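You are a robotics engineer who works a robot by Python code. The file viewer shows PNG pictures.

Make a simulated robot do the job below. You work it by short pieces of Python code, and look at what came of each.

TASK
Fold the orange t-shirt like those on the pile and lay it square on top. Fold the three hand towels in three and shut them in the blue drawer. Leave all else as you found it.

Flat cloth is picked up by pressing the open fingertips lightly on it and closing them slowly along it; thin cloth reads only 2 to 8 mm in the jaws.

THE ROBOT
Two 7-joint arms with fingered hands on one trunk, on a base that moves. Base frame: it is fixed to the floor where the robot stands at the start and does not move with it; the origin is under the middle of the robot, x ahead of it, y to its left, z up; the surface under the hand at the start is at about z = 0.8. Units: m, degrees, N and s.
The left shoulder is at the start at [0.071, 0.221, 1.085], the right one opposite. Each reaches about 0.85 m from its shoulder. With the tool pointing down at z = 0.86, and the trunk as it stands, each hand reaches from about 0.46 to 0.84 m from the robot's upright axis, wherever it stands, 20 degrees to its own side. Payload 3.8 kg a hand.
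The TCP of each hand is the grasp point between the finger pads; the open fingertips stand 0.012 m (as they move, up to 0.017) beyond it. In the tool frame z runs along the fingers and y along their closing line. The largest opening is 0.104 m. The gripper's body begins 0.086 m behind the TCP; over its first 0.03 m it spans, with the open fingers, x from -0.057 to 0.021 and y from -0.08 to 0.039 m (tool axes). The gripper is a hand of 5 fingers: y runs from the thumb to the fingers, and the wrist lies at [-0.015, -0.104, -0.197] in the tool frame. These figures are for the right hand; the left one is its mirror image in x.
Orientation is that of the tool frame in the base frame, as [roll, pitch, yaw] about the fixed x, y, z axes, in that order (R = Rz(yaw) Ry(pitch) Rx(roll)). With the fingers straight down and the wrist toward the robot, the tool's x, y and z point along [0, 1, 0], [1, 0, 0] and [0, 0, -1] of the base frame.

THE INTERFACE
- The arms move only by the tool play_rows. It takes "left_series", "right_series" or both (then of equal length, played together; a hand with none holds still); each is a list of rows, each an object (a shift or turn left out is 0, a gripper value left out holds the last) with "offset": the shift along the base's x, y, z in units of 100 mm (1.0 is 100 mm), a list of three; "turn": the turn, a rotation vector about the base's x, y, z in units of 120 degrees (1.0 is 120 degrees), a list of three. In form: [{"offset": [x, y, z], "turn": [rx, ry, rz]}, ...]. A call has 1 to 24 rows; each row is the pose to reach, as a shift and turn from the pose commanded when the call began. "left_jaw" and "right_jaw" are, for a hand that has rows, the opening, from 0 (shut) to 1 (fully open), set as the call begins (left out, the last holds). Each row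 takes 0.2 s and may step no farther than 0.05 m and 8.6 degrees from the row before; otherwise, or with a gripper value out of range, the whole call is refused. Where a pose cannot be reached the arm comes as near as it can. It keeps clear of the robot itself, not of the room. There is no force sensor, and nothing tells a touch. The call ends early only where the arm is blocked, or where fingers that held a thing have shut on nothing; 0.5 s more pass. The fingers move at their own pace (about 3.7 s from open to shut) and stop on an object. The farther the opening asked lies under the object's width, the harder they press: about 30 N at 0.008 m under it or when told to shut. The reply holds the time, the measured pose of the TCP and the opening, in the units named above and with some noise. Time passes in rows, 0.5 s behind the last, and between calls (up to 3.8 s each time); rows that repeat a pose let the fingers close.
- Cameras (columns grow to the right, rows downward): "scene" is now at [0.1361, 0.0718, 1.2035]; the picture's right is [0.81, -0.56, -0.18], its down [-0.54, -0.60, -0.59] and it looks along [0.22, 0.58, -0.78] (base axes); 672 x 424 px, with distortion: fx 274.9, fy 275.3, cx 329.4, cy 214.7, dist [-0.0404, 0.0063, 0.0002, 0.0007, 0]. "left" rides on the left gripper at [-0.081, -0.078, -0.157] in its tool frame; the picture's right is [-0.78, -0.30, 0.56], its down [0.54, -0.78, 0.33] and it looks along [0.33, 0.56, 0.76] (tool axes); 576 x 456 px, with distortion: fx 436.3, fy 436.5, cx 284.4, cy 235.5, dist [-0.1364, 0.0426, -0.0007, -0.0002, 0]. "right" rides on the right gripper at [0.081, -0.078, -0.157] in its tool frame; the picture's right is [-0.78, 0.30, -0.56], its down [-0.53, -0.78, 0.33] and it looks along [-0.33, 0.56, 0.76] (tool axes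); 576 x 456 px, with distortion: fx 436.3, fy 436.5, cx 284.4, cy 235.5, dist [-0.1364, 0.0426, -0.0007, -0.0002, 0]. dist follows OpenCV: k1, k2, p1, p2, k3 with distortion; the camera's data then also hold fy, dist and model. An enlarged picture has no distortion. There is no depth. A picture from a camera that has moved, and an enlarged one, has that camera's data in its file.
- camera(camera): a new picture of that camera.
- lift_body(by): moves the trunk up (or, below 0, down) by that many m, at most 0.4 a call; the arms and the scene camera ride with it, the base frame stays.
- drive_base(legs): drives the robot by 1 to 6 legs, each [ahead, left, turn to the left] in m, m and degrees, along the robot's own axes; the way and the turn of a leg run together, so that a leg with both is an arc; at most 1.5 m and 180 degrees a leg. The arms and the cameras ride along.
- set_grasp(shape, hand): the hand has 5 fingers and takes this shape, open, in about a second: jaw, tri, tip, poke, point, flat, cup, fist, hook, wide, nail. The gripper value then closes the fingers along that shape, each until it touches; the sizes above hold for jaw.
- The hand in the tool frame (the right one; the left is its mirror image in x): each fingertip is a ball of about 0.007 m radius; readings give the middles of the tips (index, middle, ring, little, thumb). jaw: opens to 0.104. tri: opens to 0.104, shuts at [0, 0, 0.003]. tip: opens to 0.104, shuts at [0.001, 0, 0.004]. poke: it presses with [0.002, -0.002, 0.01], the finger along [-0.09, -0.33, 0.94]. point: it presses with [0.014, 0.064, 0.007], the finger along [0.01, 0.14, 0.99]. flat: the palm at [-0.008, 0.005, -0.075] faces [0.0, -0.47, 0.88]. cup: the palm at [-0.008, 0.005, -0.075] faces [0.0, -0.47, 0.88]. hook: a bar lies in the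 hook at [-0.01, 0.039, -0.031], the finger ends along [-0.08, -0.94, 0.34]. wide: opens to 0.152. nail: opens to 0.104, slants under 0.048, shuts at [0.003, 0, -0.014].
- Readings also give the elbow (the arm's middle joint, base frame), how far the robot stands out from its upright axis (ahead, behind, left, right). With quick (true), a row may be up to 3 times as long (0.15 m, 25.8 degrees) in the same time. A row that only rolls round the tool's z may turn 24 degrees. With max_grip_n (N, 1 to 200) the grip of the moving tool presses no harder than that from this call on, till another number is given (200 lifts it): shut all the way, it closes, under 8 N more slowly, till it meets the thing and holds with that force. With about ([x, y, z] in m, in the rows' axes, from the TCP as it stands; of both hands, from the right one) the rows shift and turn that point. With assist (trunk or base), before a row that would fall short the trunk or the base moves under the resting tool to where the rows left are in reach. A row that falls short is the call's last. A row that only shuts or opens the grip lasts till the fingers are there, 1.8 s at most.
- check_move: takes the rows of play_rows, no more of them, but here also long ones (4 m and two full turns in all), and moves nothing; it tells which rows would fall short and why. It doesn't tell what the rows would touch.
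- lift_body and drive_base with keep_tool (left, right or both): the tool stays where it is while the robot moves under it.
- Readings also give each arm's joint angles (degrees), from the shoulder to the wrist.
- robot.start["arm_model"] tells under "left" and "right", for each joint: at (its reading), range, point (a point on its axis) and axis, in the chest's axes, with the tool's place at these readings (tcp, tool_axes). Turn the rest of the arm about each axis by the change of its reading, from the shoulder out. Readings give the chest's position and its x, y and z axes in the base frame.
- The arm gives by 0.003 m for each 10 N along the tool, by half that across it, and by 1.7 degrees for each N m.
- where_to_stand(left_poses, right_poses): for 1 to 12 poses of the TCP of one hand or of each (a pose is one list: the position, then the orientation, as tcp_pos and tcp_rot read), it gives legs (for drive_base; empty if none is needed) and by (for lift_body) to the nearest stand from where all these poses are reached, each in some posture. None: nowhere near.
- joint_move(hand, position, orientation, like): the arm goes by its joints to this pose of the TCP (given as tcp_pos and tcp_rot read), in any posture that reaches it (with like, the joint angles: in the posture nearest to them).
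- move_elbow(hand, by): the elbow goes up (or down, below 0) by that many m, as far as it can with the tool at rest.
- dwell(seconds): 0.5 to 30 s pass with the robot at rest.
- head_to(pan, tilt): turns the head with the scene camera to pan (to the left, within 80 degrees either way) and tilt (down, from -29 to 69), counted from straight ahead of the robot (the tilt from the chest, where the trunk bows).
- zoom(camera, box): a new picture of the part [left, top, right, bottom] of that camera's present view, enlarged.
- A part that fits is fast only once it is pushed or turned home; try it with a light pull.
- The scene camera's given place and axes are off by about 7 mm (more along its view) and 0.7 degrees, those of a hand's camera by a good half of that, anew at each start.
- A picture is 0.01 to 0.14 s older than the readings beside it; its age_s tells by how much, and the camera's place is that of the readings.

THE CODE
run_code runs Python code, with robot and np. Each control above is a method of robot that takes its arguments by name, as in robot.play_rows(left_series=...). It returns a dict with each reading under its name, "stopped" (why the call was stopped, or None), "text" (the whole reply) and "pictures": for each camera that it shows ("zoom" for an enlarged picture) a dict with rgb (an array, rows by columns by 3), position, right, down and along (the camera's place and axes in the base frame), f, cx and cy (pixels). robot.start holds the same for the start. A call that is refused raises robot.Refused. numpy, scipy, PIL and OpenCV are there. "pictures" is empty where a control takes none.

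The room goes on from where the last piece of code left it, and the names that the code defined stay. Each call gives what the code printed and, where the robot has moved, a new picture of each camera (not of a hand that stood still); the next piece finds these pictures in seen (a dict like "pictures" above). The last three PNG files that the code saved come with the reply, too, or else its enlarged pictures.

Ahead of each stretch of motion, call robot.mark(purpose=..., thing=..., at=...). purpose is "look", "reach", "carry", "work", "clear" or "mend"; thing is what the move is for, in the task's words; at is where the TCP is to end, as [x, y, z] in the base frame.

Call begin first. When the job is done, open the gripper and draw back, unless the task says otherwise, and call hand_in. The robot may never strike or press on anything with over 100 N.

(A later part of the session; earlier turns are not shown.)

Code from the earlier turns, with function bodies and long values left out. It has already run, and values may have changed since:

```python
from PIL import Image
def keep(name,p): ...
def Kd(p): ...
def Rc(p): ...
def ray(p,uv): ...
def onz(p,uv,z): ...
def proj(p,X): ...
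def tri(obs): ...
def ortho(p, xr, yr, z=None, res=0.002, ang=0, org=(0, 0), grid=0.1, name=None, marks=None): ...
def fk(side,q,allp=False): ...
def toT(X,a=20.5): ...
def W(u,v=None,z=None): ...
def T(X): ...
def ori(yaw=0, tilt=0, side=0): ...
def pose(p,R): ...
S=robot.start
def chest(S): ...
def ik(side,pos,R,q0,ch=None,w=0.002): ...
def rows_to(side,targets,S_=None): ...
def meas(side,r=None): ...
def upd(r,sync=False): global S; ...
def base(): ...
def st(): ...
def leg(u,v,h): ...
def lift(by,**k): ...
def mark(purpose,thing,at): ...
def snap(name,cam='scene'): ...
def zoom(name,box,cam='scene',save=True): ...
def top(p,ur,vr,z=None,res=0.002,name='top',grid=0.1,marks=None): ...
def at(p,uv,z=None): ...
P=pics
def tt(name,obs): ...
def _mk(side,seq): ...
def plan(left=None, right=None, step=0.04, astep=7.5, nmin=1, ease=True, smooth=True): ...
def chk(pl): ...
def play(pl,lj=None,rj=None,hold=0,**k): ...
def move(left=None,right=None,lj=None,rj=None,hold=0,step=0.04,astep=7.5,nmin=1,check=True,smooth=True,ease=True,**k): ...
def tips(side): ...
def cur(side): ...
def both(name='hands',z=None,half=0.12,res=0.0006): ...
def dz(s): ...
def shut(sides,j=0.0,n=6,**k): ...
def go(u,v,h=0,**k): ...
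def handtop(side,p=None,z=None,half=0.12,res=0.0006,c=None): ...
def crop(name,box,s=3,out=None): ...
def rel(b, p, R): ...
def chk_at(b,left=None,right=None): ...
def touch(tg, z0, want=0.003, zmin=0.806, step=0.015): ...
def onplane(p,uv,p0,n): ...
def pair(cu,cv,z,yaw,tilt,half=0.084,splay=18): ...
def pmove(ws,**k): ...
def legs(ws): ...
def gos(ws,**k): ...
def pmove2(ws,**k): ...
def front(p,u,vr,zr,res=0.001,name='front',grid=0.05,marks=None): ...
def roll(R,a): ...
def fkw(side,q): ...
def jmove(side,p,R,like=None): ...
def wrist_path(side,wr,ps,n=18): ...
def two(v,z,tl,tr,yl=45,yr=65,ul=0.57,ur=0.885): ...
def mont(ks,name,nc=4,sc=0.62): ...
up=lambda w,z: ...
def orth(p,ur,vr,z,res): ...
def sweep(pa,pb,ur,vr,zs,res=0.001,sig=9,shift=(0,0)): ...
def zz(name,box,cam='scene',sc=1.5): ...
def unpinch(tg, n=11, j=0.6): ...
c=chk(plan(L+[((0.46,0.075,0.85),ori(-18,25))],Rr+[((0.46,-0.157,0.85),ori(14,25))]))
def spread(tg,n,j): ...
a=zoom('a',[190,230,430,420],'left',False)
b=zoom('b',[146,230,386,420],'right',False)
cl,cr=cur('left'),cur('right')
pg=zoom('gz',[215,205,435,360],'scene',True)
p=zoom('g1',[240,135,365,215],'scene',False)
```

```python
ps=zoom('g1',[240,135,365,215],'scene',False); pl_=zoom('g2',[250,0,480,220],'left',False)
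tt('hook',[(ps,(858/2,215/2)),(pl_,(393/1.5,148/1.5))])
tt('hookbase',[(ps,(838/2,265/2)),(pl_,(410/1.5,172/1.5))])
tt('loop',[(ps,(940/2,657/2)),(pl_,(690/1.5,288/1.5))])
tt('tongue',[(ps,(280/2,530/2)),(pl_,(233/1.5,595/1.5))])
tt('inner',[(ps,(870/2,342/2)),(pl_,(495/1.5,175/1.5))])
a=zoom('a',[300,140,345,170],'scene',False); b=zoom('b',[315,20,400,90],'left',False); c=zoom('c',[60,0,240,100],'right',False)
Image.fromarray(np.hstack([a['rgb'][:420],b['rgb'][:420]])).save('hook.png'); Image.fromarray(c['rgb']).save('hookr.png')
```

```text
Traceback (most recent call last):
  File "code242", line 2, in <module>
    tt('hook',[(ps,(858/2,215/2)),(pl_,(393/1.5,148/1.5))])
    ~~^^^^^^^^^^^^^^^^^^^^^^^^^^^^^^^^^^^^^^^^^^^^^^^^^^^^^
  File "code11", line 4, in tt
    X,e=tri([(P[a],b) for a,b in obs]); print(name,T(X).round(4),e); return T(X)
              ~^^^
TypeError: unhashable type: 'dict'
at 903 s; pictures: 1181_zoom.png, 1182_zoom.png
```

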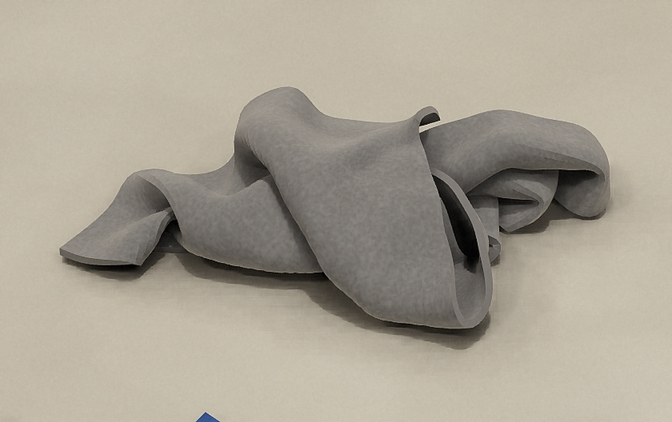

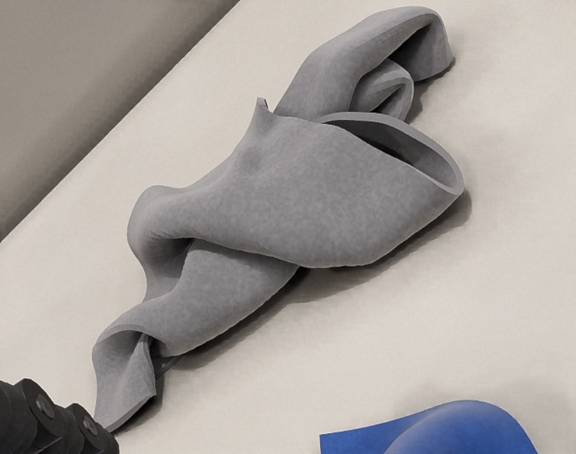

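```python
tt('hook',[('g1',(858/2,215/2)),('g2',(393/1.5,148/1.5))])
tt('hookbase',[('g1',(838/2,265/2)),('g2',(410/1.5,172/1.5))])
tt('loop',[('g1',(940/2,657/2)),('g2',(690/1.5,288/1.5))])
tt('tongue',[('g1',(280/2,530/2)),('g2',(233/1.5,595/1.5))])
tt('inner',[('g1',(870/2,342/2)),('g2',(495/1.5,175/1.5))])
a=zoom('a',[300,140,345,170],'scene',False); b=zoom('b',[315,20,400,90],'left',False); c=zoom('c',[60,0,240,100],'right',False)
Image.fromarray(np.hstack([a['rgb'][:420],b['rgb'][:420]])).save('hook.png'); Image.fromarray(c['rgb']).save('hookr.png')
```

```text
hook [1.0067 0.489  0.8298] [0.0042, 0.0042]
hookbase [0.9816 0.4941 0.83  ] [0.0042, 0.0042]
loop [0.8647 0.4629 0.7849] [0.0044, 0.0044]
tongue [0.9436 0.6618 0.7603] [0.0033, 0.0033]
inner [0.9343 0.4819 0.8343] [0.0006, 0.0006]
at 906 s; pictures: hook.png, hookr.png
```

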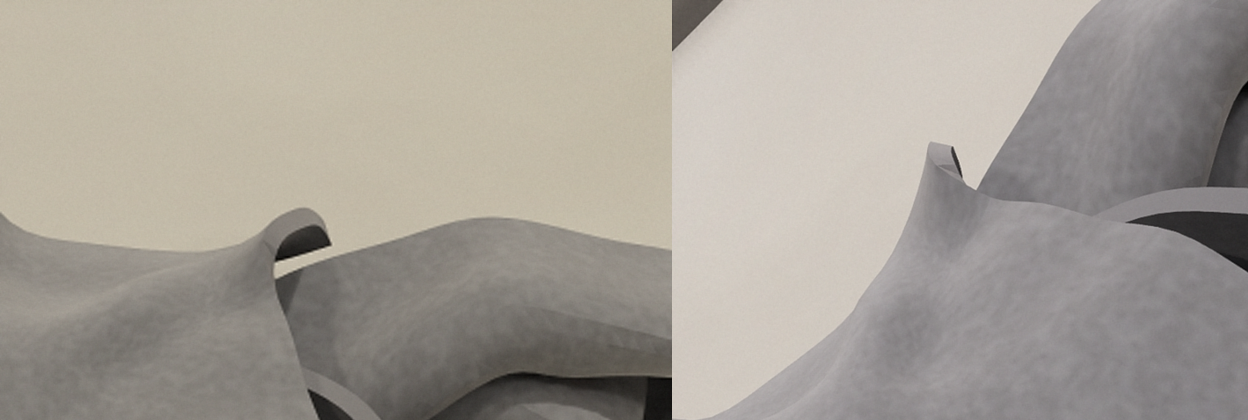

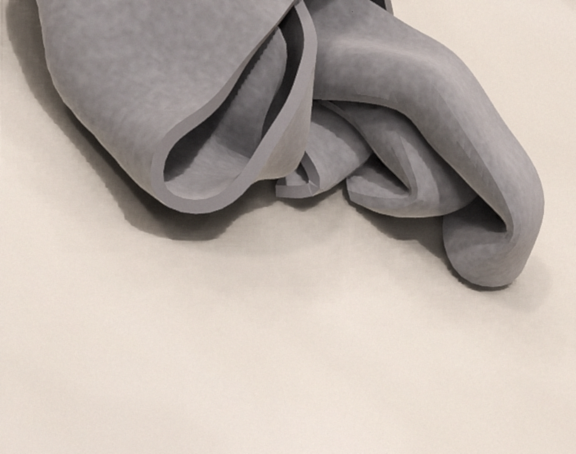

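```python
print(S.keys())
for b in [(0.158,0.455,0),(0.19,0.50,0),(0.19,0.55,0),(0.18,0.47,12)]:
    for tl in (20,32):
        try:
            c=chk_at(b,right=[((0.80,0.42,0.95),ori(10,tl)),((0.93,0.50,0.90),ori(10,tl)),((0.97,0.50,0.855),ori(10,tl))])
        except Exception as e: c=str(e)
        print(b,tl,c[:200])
```

```text
dict_keys(['stopped', 'text', 't', 'left_tcp_pos', 'left_tcp_rot', 'left_gripper_width', 'left_shape', 'left_fingertips', 'left_joint angles', 'left_elbow', 'right_tcp_pos', 'right_tcp_rot', 'right_gripper_width', 'right_shape', 'right_fingertips', 'right_joint angles', 'right_elbow', 'trunk travel left (down, up)', 'robot x, y, heading', 'stands out', 'chest position', 'chest axes', 'head pan, tilt', 'pictures'])
(0.158, 0.455, 0) 20 right hand would fall short: row 11, 12, 13 (row 11: the arm is stretched; short by 0.013 m and 0.0 degrees; the last pose is in reach with the trunk moved by -0.25 m; with assist the robot looks for 
(0.158, 0.455, 0) 32 right hand would fall short: row 12, 13 (row 12: the arm is stretched; short by 0.034 m and 0.0 degrees; the last pose is in reach with the trunk moved by -0.2 m; with assist the robot looks for a pla
(0.19, 0.5, 0) 20 right hand would fall short: row 11 (row 11: the arm is stretched; short by 0.022 m and 0.0 degrees; the last pose is in reach with the trunk moved by -0.15 m; with assist the robot looks for a place 
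(0.19, 0.5, 0) 32 right hand would fall short: row 11 (row 11: the arm is stretched; short by 0.005 m and 0.0 degrees; the last pose is in reach with the trunk moved by -0.1 m; with assist the robot looks for a place f
(0.19, 0.55, 0) 20 right hand would fall short: row 11 (row 11: the arm is stretched; short by 0.006 m and 0.0 degrees; the last pose is in reach with the trunk moved by -0.1 m; with assist the robot looks for a place f
(0.19, 0.55, 0) 32 every row is in reach
(0.18, 0.47, 12) 20 every row is in reach
(0.18, 0.47, 12) 32 every row is in reach
at 910 s; pictures: scene
```

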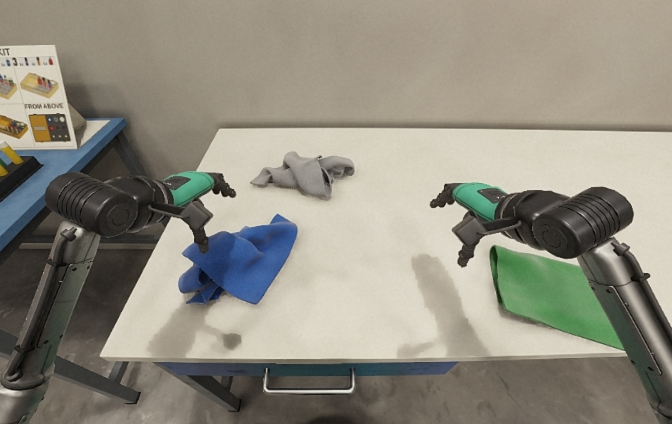

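```python
p=zoom('hd',[240,350,380,410],'scene',True)
snap('now','scene')
tt('hl',[('cur',(37.5,370)),('now',(266,390))]); tt('hr',[('cur',(114,371)),('now',(352.5,391))])
print(S['stands out'])
```

```text
hl [0.4008 0.5849 0.6864] [0.0028, 0.0028]
hr [0.4004 0.4103 0.6912] [0.0041, 0.0041]
[0.54, 0.36, 0.43, 0.47]
at 912 s; pictures: hd.png
```

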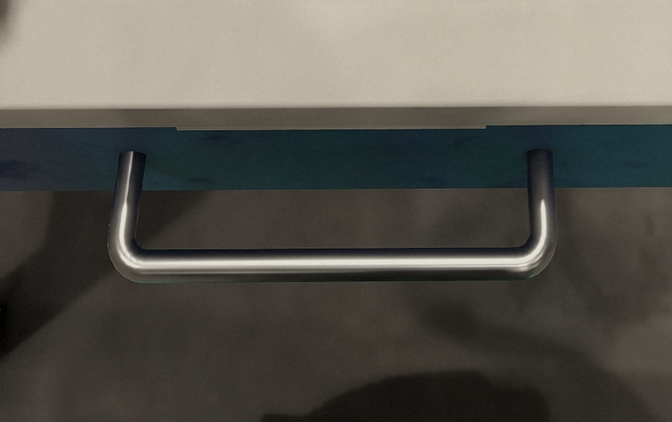

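```python
print(at(P['now'],[(0,255),(122,120)],0.8))
mark('reach','grey hand towel',(0.96,0.495,0.86))
go(0.175,0.47,13)
move(right=[((0.78,0.44,0.965),ori(12,20)),((0.90,0.485,0.935),ori(10,22))],rj=0.6)
st()
```

```text
[[0.6420579  1.2519671  0.8       ]
 [1.2924258  1.29021834 0.8       ]]
t 916.8 base [ 0.172  0.474 13.   ] trunk [-0.274, 0.183] chest [0.172 0.471 1.202] pitch 5.1
  left [0.5813 0.7759 0.961 ] cmd [0.5814 0.7762 0.9608] rot [167.8   0.2 113.2] w 0.1019 q [8.2, 28.0, -3.4, 134.2, 23.9, -81.8, 14.1] elb [0.17 0.84 0.94]
  right [0.8998 0.4853 0.9357] cmd [0.9   0.485 0.935] rot [158.4   0.2 120.6] w 0.0623 q [45.0, 11.5, -25.2, 77.6, -0.2, -57.0, 28.8] elb [0.47 0.27 0.99]
at 917 s; pictures: scene, right, left
```

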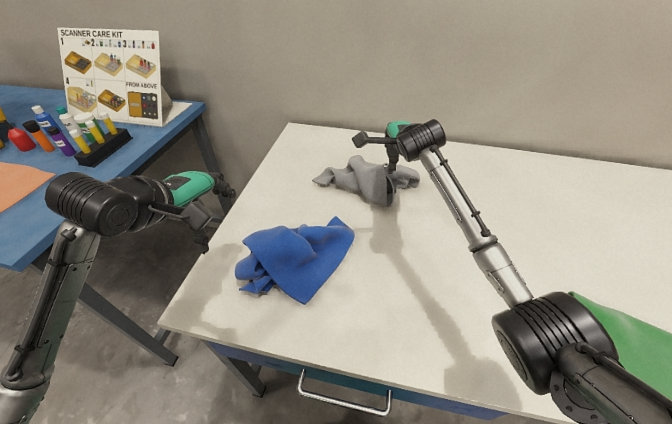

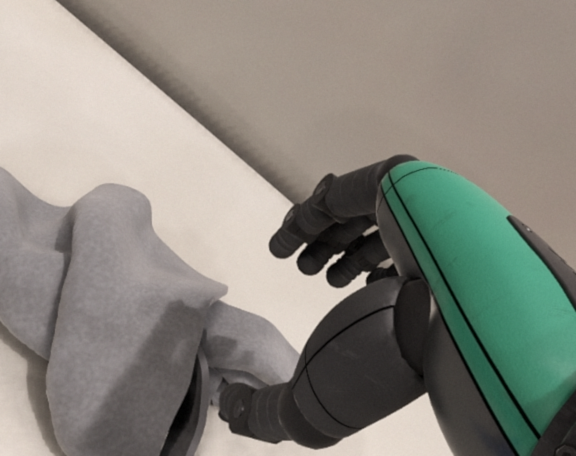

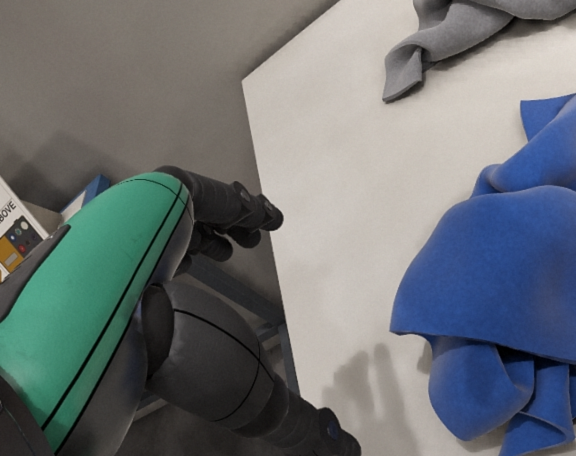

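```python
snap('r1','right')
tt('hook',[('g1',(870/2,225/2)),('r1',(226,289))])
tt('hook',[('g2',(396/1.5,150/1.5)),('r1',(226,289))])
tt('base',[('g1',(838/2,262/2)),('r1',(211,304))])
p=zoom('r2',[120,220,300,362],'right',True)
top(P['r1'],(0.83,1.03),(0.42,0.64),z=0.855,res=0.0003,name='rt',grid=0.05)
```

```text
hook [1.0324 0.4826 0.8077] [0.0037, 0.0037]
hook [1.0149 0.4871 0.8277] [0.0019, 0.0019]
base [0.9942 0.4908 0.8207] [0.0034, 0.0034]
at 917 s; pictures: r2.png, rt.png
```

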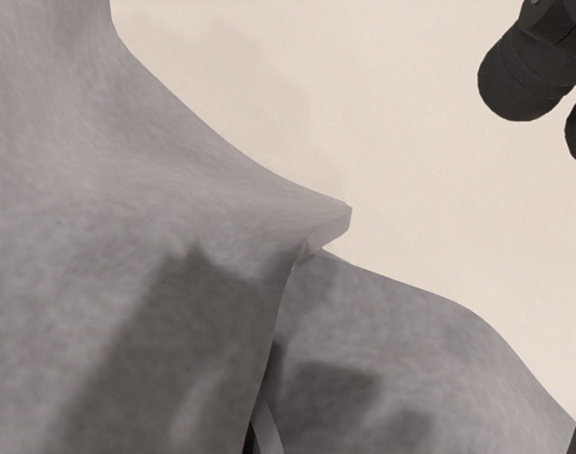

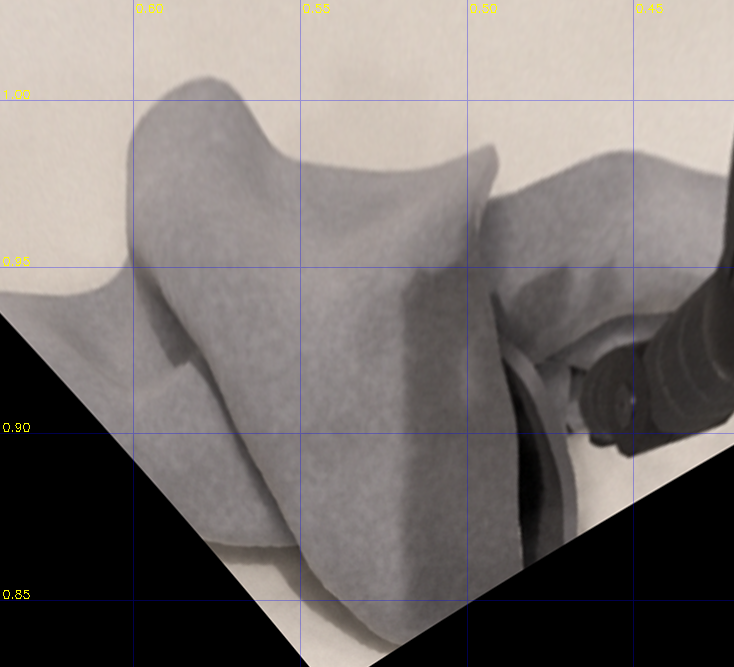

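```python
print(chk(plan(right=[((0.975,0.503,0.915),ori(10,22)),((0.99,0.503,0.845),ori(10,22))]))[:300])
move(right=[((0.97,0.503,0.912),ori(10,22))])
snap('r3','right'); st()
```

```text
right hand would fall short: row 4 (row 4: the arm is stretched; short by 0.021 m and 0.0 degrees; the last pose is in reach with the trunk moved by -0.1 m; with assist the robot looks for a place from which the rows are in reach)
t 917.6 base [ 0.172  0.474 12.9  ] trunk [-0.274, 0.183] chest [0.171 0.471 1.203] pitch 5.1
  left [0.5812 0.7763 0.9608] cmd [0.5814 0.7762 0.9608] rot [167.8   0.2 113.2] w 0.1019 q [8.2, 28.0, -3.4, 134.2, 23.9, -81.7, 14.1] elb [0.17 0.84 0.94]
  right [0.97   0.5032 0.9121] cmd [0.97  0.503 0.912] rot [158.    0.2 120.2] w 0.0623 q [60.6, 5.6, -30.4, 44.9, 1.1, -40.5, 31.2] elb [0.51 0.31 1.06]
at 918 s; pictures: scene, right
```

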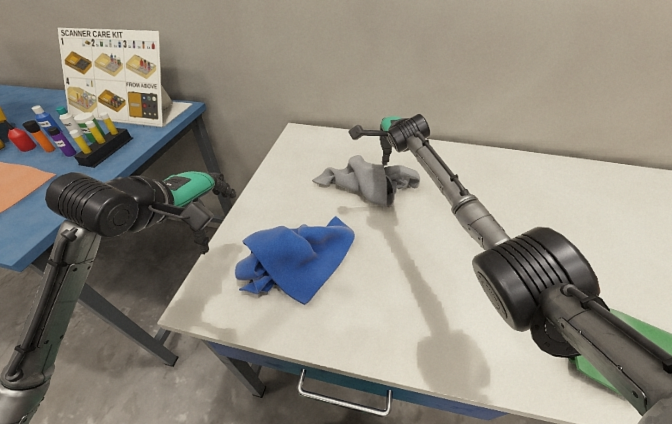

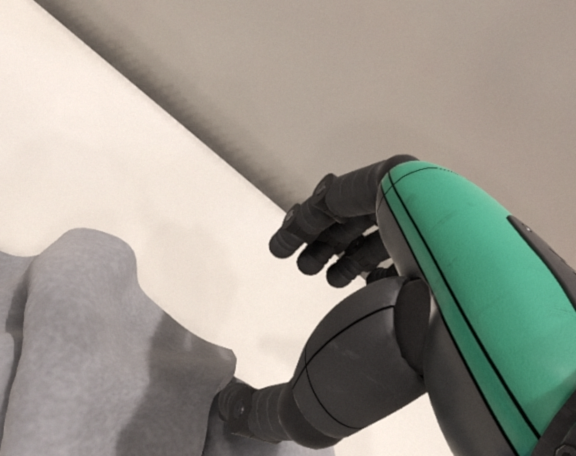

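```python
p=zoom('r4',[130,290,300,424],'right',True)
tt('hook',[('r1',(229,286)),('r3',(232,350))])
tt('hump',[('r1',(108,184)),('r3',(84,228))])
ims=[top(P[k],(0.90,1.05),(0.45,0.62),z=0.85,res=0.0003,name=None,grid=0.05) for k in ('r1','r3')]
Image.fromarray(np.hstack(ims)).save('cmp.png')
```

```text
hook [1.0153 0.486  0.83  ] [0.0015, 0.0015]
hump [1.0125 0.6034 0.8369] [0.0005, 0.0005]
at 918 s; pictures: r4.png, cmp.png
```

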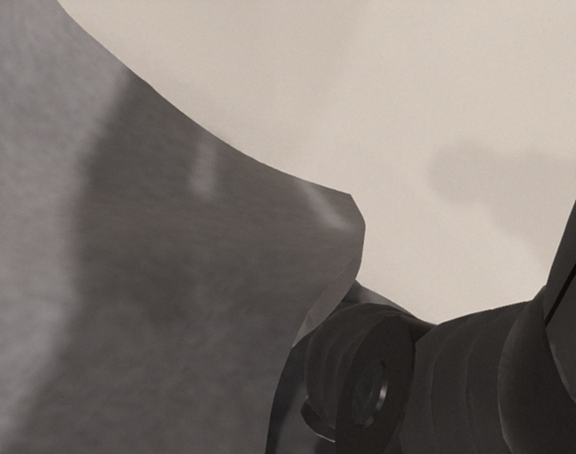

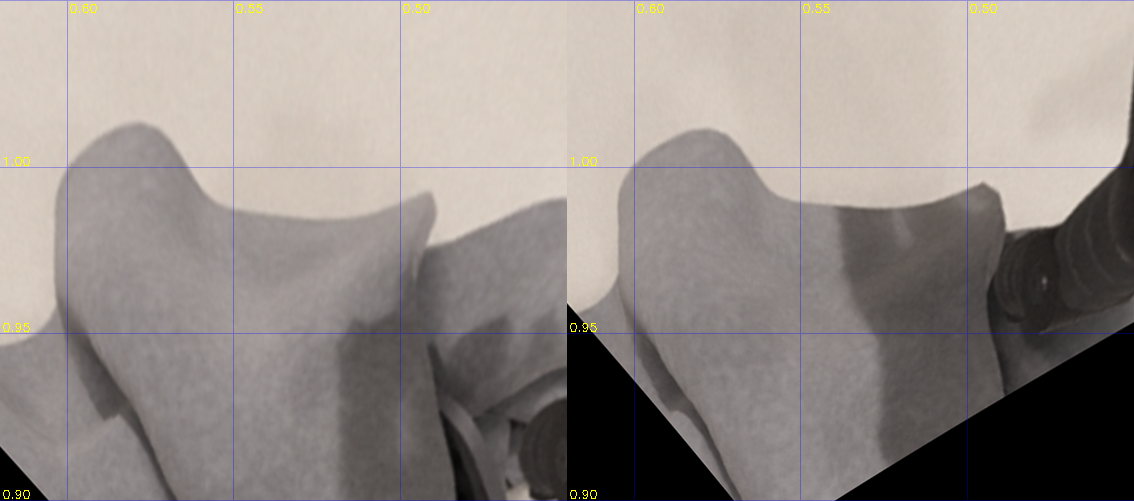

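```python
lift(-0.09,keep_tool='both')
print(chk(plan(right=[((0.988,0.508,0.885),ori(10,15)),((0.99,0.509,0.841),ori(10,14))]))[:300]); st()
```

```text
every row is in reach
t 919.6 base [ 0.172  0.474 13.   ] trunk [-0.184, 0.273] chest [0.2   0.477 1.11 ] pitch 11.0
  left [0.5806 0.7755 0.9623] cmd [0.5806 0.7755 0.9623] rot [167.7   0.3 113.2] w 0.1019 q [28.0, 28.9, -0.2, 141.6, 32.3, -101.5, 18.4] elb [0.26 0.86 0.87]
  right [0.9694 0.5027 0.9134] cmd [0.9694 0.5027 0.9134] rot [157.8   0.2 120.1] w 0.0623 q [65.1, 10.2, -28.0, 66.8, 4.8, -58.8, 27.9] elb [0.54 0.29 0.95]
at 920 s; pictures: scene
```

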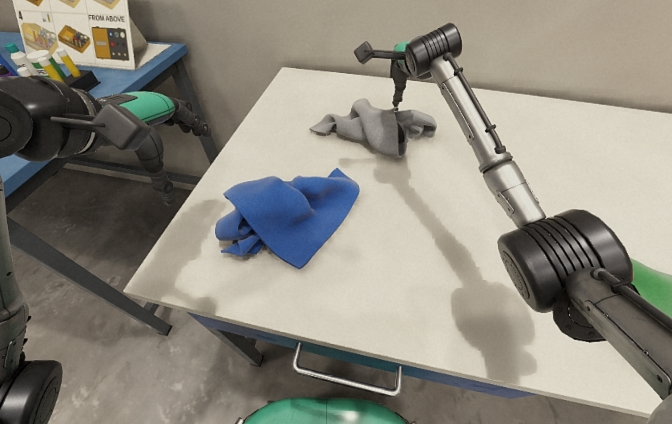

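```python
move(right=[((0.986,0.508,0.885),ori(10,15)),((0.988,0.509,0.842),ori(10,14))],rj=0.52,step=0.02)
st(); print(np.round(tips('right'),3))
p=zoom('r5',[130,200,400,440],'right',True)
```

```text
t 920.9 base [ 0.172  0.474 13.   ] trunk [-0.184, 0.273] chest [0.201 0.478 1.109] pitch 11.1
  left [0.5808 0.7759 0.9614] cmd [0.5806 0.7755 0.9623] rot [167.7   0.3 113.2] w 0.1019 q [28.3, 28.9, -0.2, 141.6, 32.4, -101.7, 18.4] elb [0.26 0.86 0.87]
  right [0.9885 0.5102 0.8437] cmd [0.988 0.509 0.842] rot [165.9  -0.1 120.7] w 0.0522 q [72.5, 6.0, -32.2, 44.0, 11.4, -51.3, 25.4] elb [0.55 0.32 0.98]
[[1.021 0.523 0.848]
 [1.023 0.506 0.848]
 [1.026 0.49  0.853]
 [1.028 0.474 0.865]
 [0.958 0.504 0.833]]
at 921 s; pictures: scene, right, r5.png
```

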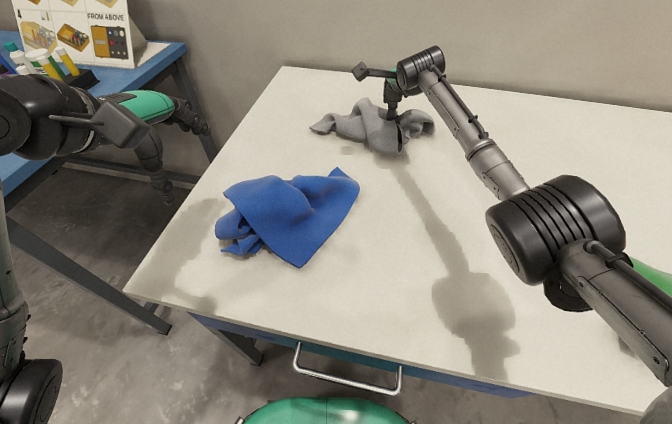

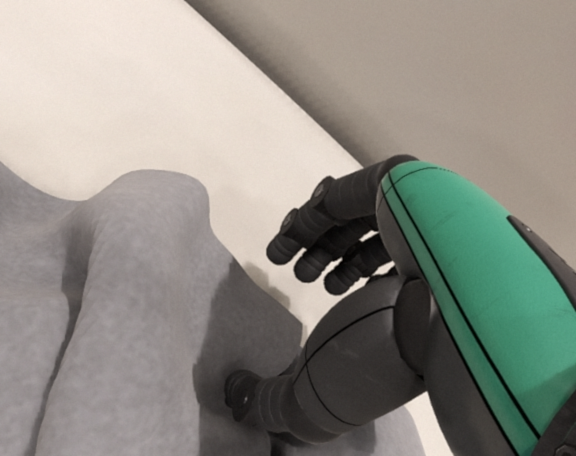

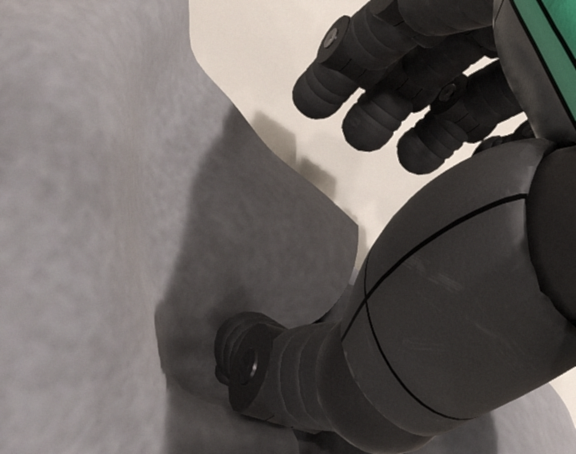

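```python
p=zoom('s5',[360,80,430,135],'scene',True)
for z in (0.845,0.835,0.825,0.815): print(z,at(P['r5'],[(358,226),(280,158)],z).round(3).tolist())
```

```text
0.845 [[0.992, 0.5, 0.845], [0.992, 0.525, 0.845]]
0.835 [[1.001, 0.494, 0.835], [1.002, 0.522, 0.835]]
0.825 [[1.011, 0.489, 0.825], [1.012, 0.519, 0.825]]
0.815 [[1.021, 0.484, 0.815], [1.022, 0.516, 0.815]]
at 921 s; pictures: s5.png
```

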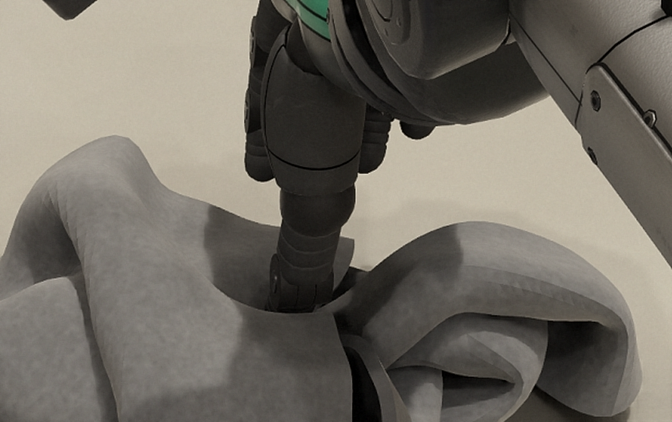

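```python
tt('c',[('s5',(354,238)),('r5',(358,226))])
for tl in (2,5,8):
    print(tl,chk(plan(right=[((0.992,0.508,0.828),ori(10,tl))]))[:200])
```

```text
c [1.0347 0.4773 0.7986] [0.0022, 0.0022]
2 right hand would fall short: row 2 (row 2: the arm is stretched; short by 0.005 m and 4.0 degrees; the last pose is in reach with the trunk moved by -0.15 m; with assist the robot looks for a place fr
5 every row is in reach
8 every row is in reach
at 921 s; pictures: scene
```

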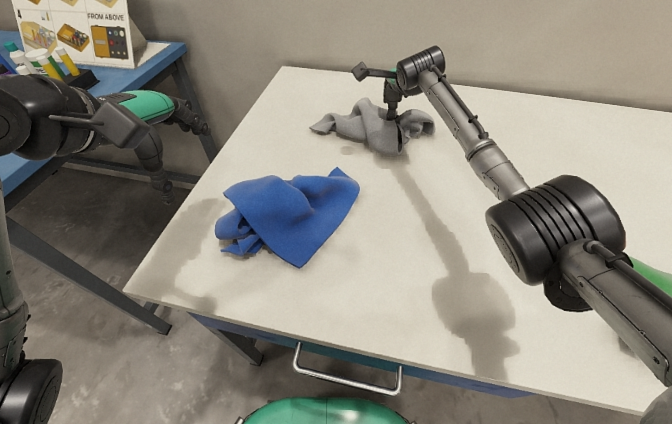

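```python
move(right=[((0.992,0.507,0.828),ori(10,6))],step=0.012,astep=4)
st(); print(np.round(tips('right'),3))
p=zoom('r5',[130,200,400,440],'right',True); p=zoom('s5',[360,80,430,135],'scene',True)
```

```text
t 921.9 base [ 0.172  0.474 13.   ] trunk [-0.184, 0.273] chest [0.2   0.478 1.109] pitch 11.1
  left [0.5804 0.776  0.9611] cmd [0.5806 0.7755 0.9623] rot [167.7   0.3 113.2] w 0.1019 q [28.2, 28.9, -0.2, 141.5, 32.4, -101.6, 18.4] elb [0.26 0.86 0.87]
  right [0.9911 0.5084 0.834 ] cmd [0.992 0.507 0.828] rot [174.1  -0.4 120.7] w 0.0533 q [87.8, -2.6, -29.5, 12.4, 17.9, -45.7, 15.6] elb [0.56 0.36 1.06]
[[1.024 0.521 0.834]
 [1.026 0.504 0.834]
 [1.03  0.488 0.838]
 [1.034 0.473 0.851]
 [0.958 0.503 0.828]]
at 922 s; pictures: scene, right, r5.png, s5.png
```

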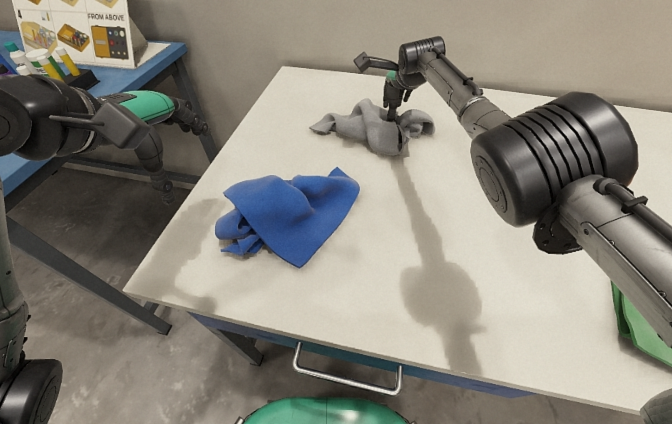

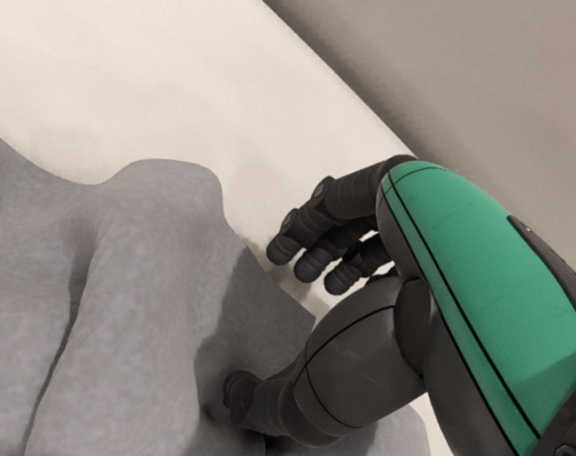

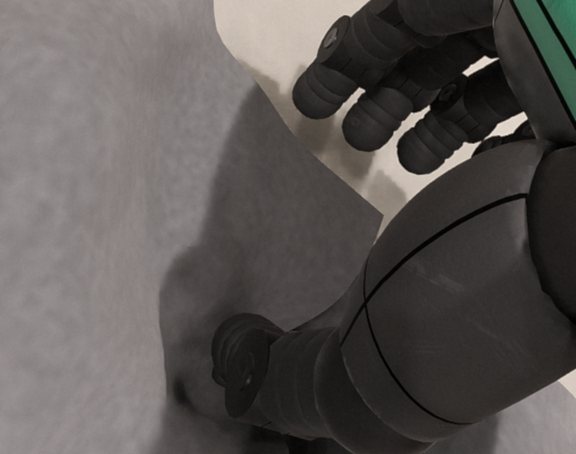

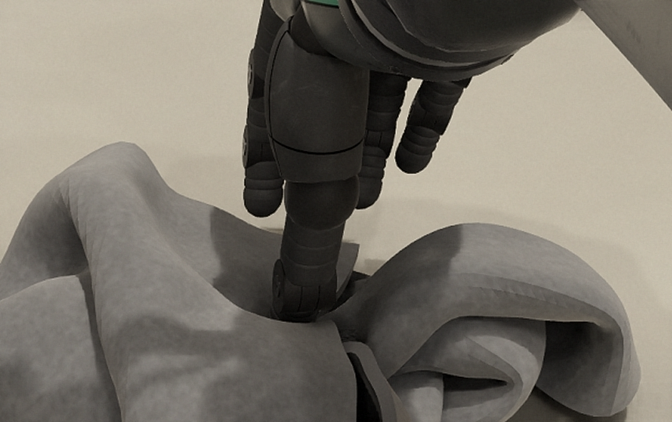

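```python
mark('reach','grey hand towel',(0.905,0.668,0.815))
Rr=[((0.972,0.51,0.875),ori(10,13)),((0.93,0.58,0.905),ori(16,12)),((0.895,0.665,0.885),ori(22,6))]
print(chk(plan(right=Rr+[((0.905,0.67,0.815),ori(22,3))]))[:300])
move(right=Rr,rj=0.55)
st(); snap('r6','right')
Image.fromarray(handtop('right',P['r6'],z=0.815,half=0.09,res=0.0003)).save('rt.png')
```

```text
right hand would fall short: row 9 (row 9: the arm is stretched; short by 0.008 m and 0.0 degrees; the last pose is in reach with the trunk moved by -0.1 m; with assist the robot looks for a place from which the rows are in reach)
t 924.1 base [ 0.172  0.474 12.9  ] trunk [-0.184, 0.273] chest [0.201 0.478 1.109] pitch 11.1
  left [0.5812 0.7759 0.9611] cmd [0.5806 0.7755 0.9623] rot [167.7   0.3 113.1] w 0.1019 q [28.2, 28.9, -0.2, 141.5, 32.3, -101.6, 18.4] elb [0.26 0.86 0.87]
  right [0.895  0.6656 0.8841] cmd [0.895 0.665 0.885] rot [174.1  -0.3 132.6] w 0.0576 q [81.6, -4.9, -46.6, 42.4, 24.2, -62.9, 27.7] elb [0.55 0.38 1.02]
at 924 s; pictures: scene, right, rt.png
```

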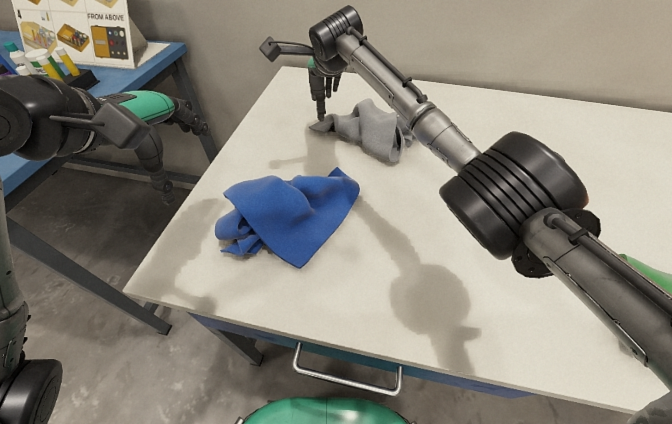

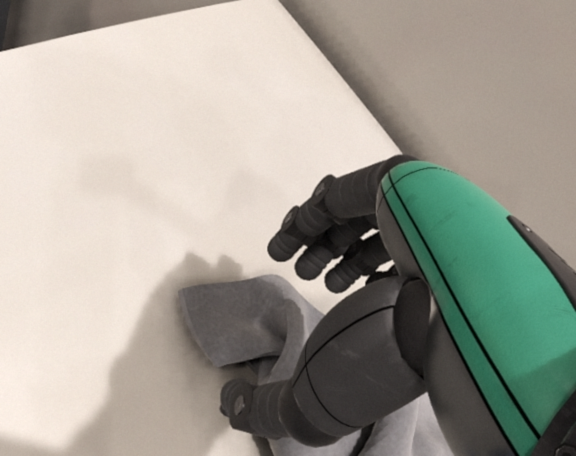

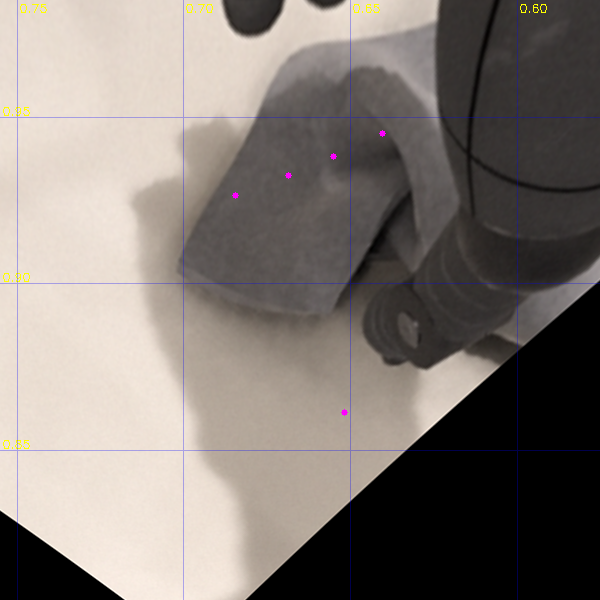

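```python
for b in [(0.172,0.53,13),(0.172,0.50,20),(0.172,0.54,18)]:
    print(b,chk_at(b,right=[((0.895,0.665,0.885),ori(22,6)),((0.93,0.685,0.86),ori(32,3)),((0.93,0.685,0.812),ori(32,0))])[:200])
```

```text
(0.172, 0.53, 13) right hand would fall short: row 4, 5 (row 4: the arm is stretched; short by 0.017 m and 2.0 degrees; the last pose is in reach with the trunk moved by -0.15 m; with assist the robot looks for a place
(0.172, 0.5, 20) every row is in reach
(0.172, 0.54, 18) every row is in reach
at 924 s; pictures: scene
```

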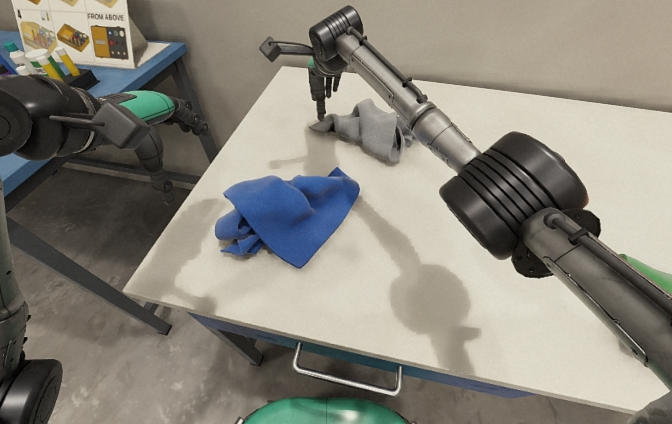

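```python
upd(robot.drive_base(legs=[leg(0.165,0.53,22)],keep_tool='right'),True); print(S['stopped'])
move(right=[((0.929,0.684,0.845),ori(32,0))],rj=0.5,step=0.025)
st(); snap('r6','right')
Image.fromarray(handtop('right',P['r6'],z=0.812,half=0.08,res=0.00025)).save('rt.png')
```

```text
None
t 927.4 base [ 0.169  0.527 22.1  ] trunk [-0.184, 0.273] chest [0.193 0.537 1.109] pitch 11.2
  left [0.5204 0.8924 0.9612] cmd [0.5205 0.8918 0.9613] rot [167.7   0.3 122.3] w 0.1019 q [28.3, 28.9, -0.2, 141.6, 32.4, -101.7, 18.4] elb [0.19 0.93 0.87]
  right [0.9293 0.6849 0.8455] cmd [0.929 0.684 0.845] rot [-179.9    0.   142.2] w 0.0508 q [79.8, 9.1, -40.3, 39.5, 36.1, -62.1, 7.7] elb [0.58 0.43 1.02]
at 927 s; pictures: scene, right, left, rt.png
```

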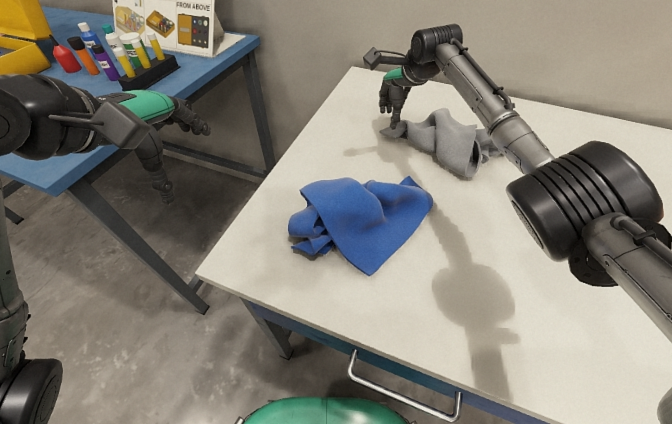

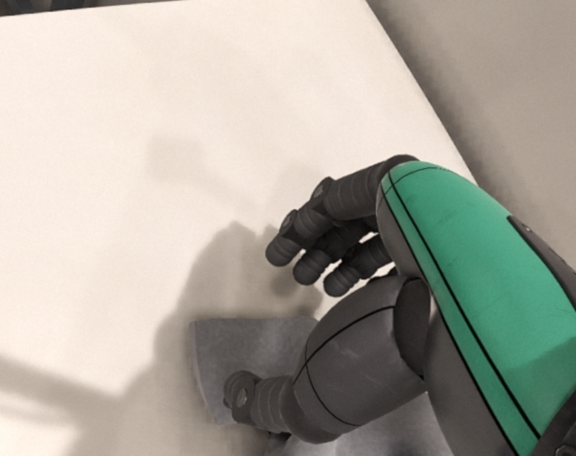

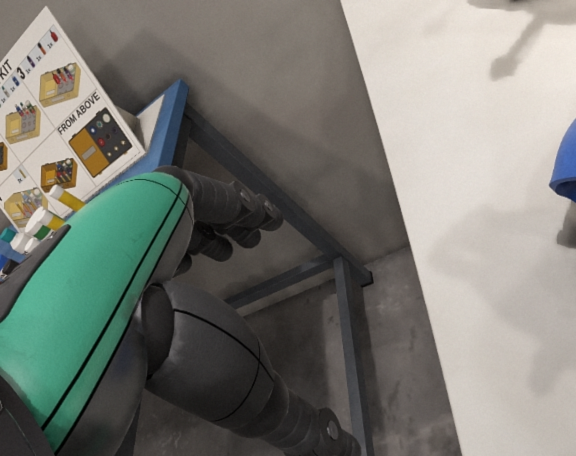

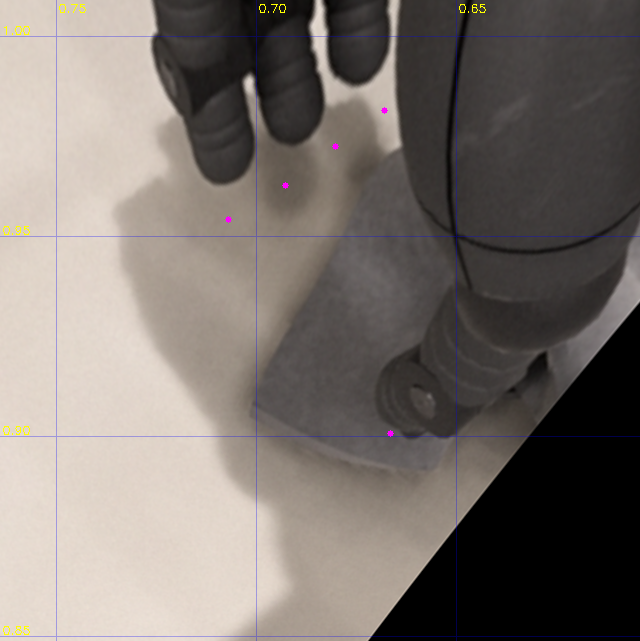

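```python
touch({'right':(0.931,0.684)},0.815,want=0.003,zmin=0.808)
print(np.round(tips('right'),4))
spread({'right':(-0.016,0.0)},10,0.0)
p=zoom('r5',[130,200,400,440],'right',True); print(S['right_gripper_width'],dz('right'))
```

```text
{'right': (0.815, 0.0011)}
{'right': (0.811, 0.0046)}
[[0.956  0.7071 0.8115]
 [0.9643 0.6928 0.8122]
 [0.9741 0.6803 0.8159]
 [0.9832 0.6682 0.8283]
 [0.9023 0.6667 0.8132]]
0.0 0.0049000000000000155
at 932 s; pictures: scene, right, r5.png
```

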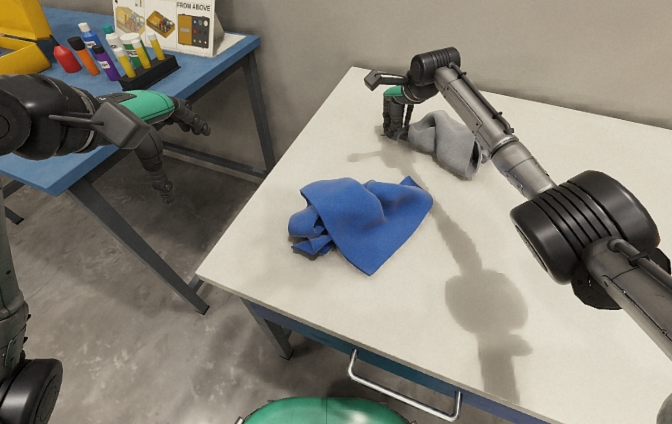

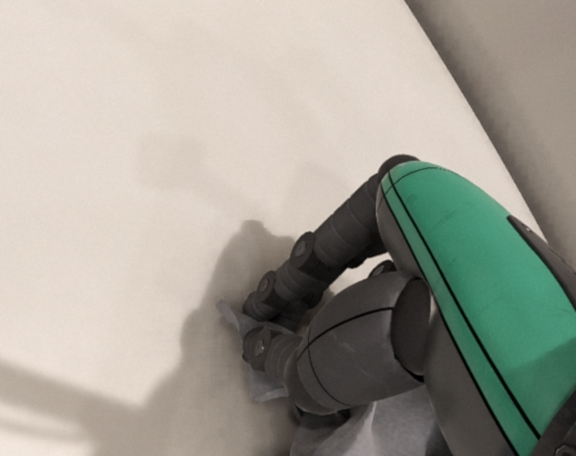

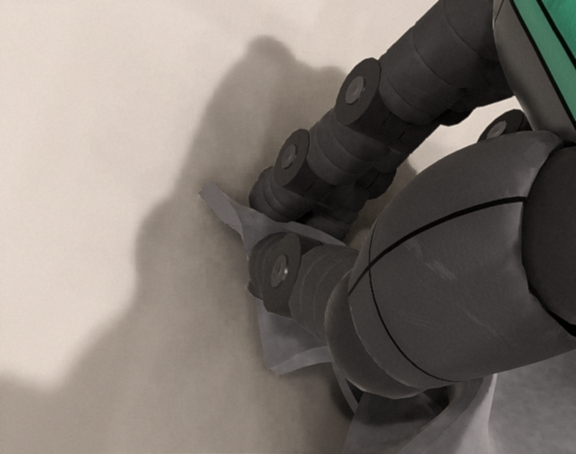

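```python
mark('work','grey hand towel',(0.75,0.45,1.36))
move(right=[((0.914,0.672,0.85),ori(30,5)),((0.88,0.62,0.98),ori(22,22))],step=0.03)
st()
```

```text
t 933.5 base [ 0.169  0.527 22.1  ] trunk [-0.184, 0.273] chest [0.193 0.537 1.108] pitch 11.2
  left [0.5201 0.8924 0.9611] cmd [0.5205 0.8918 0.9613] rot [167.7   0.3 122.4] w 0.1019 q [28.4, 28.9, -0.1, 141.6, 32.4, -101.8, 18.5] elb [0.19 0.93 0.86]
  right [0.8794 0.6205 0.9808] cmd [0.88 0.62 0.98] rot [158.   -0.1 132.5] w 0.0 q [63.9, 31.4, -34.4, 96.3, 22.4, -73.2, 34.1] elb [0.57 0.3  0.96]
at 934 s; pictures: scene, right
```

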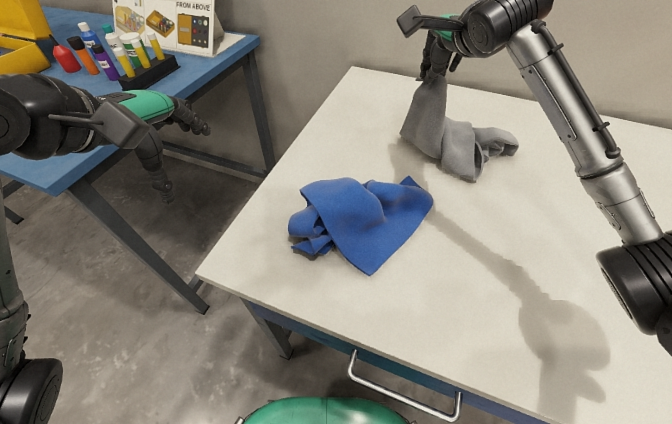

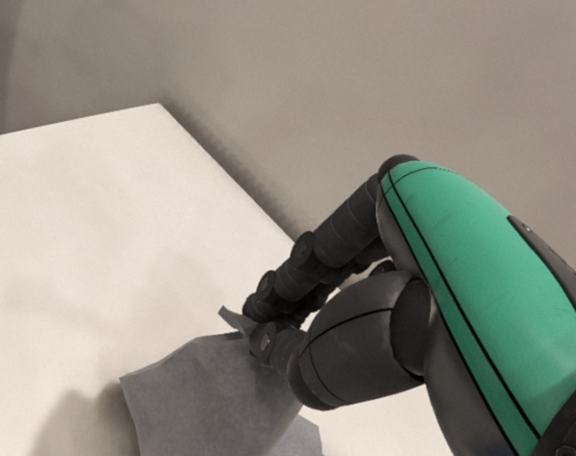

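```python
lift(0.2)
print(cur('right'),cur('left'))
move(right=[((0.85,0.53,1.30),ori(18,34)),((0.80,0.50,1.42),ori(30,42))])
go(0.13,0.32,0)
st()
```

```text
[0.88036839 0.62082918 1.1784    ] [0.52086474 0.89242278 1.1596    ]
t 942.2 base [0.131 0.323 0.   ] trunk [-0.384, 0.073] chest [0.103 0.32  1.314] pitch 0.9
  left [0.5915 0.5259 1.1614] cmd [0.5915 0.5259 1.1614] rot [167.8   0.2 100.3] w 0.1019 q [23.5, 34.4, -7.2, 131.2, 33.8, -92.9, 21.0] elb [0.26 0.7  1.1 ]
  right [0.7029 0.0567 1.4218] cmd [0.7029 0.0567 1.4218] rot [137.9  -0.1 118.4] w 0.0 q [58.1, 32.7, -5.6, 109.0, 35.7, -80.1, 12.1] elb [ 0.37 -0.05  1.2 ]
at 942 s; pictures: scene, right, left
```

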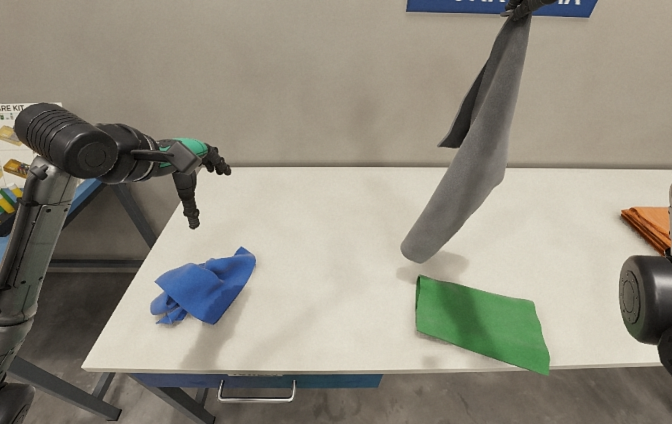

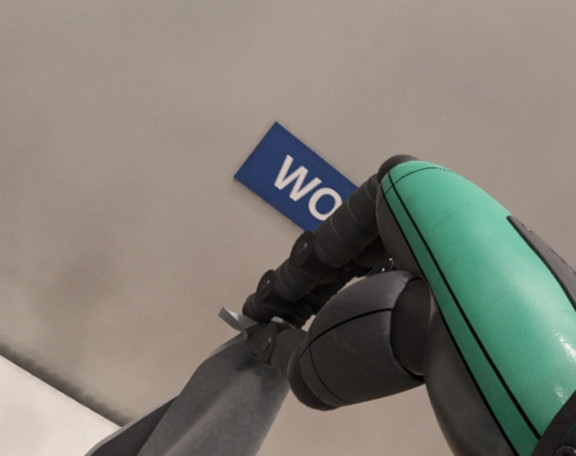

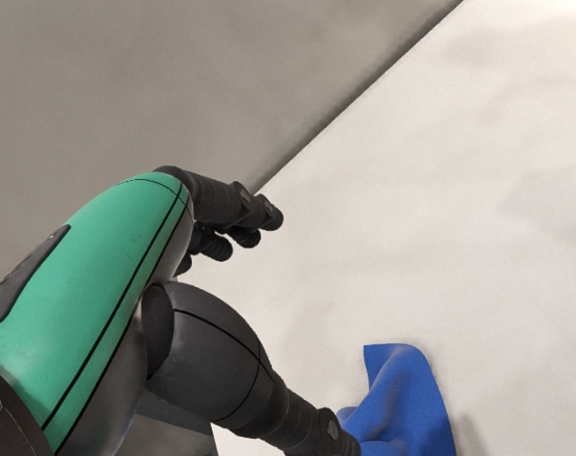

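```python
snap('s_a','scene')
move(right=[((0.70,0.19,1.41),ori(14,42))],step=0.025)
robot.dwell(seconds=1.0)
snap('s_b','scene')
zz('h1',[290,0,470,280],'scene')
```

```text
at 952 s; pictures: scene, right, h1.png
```

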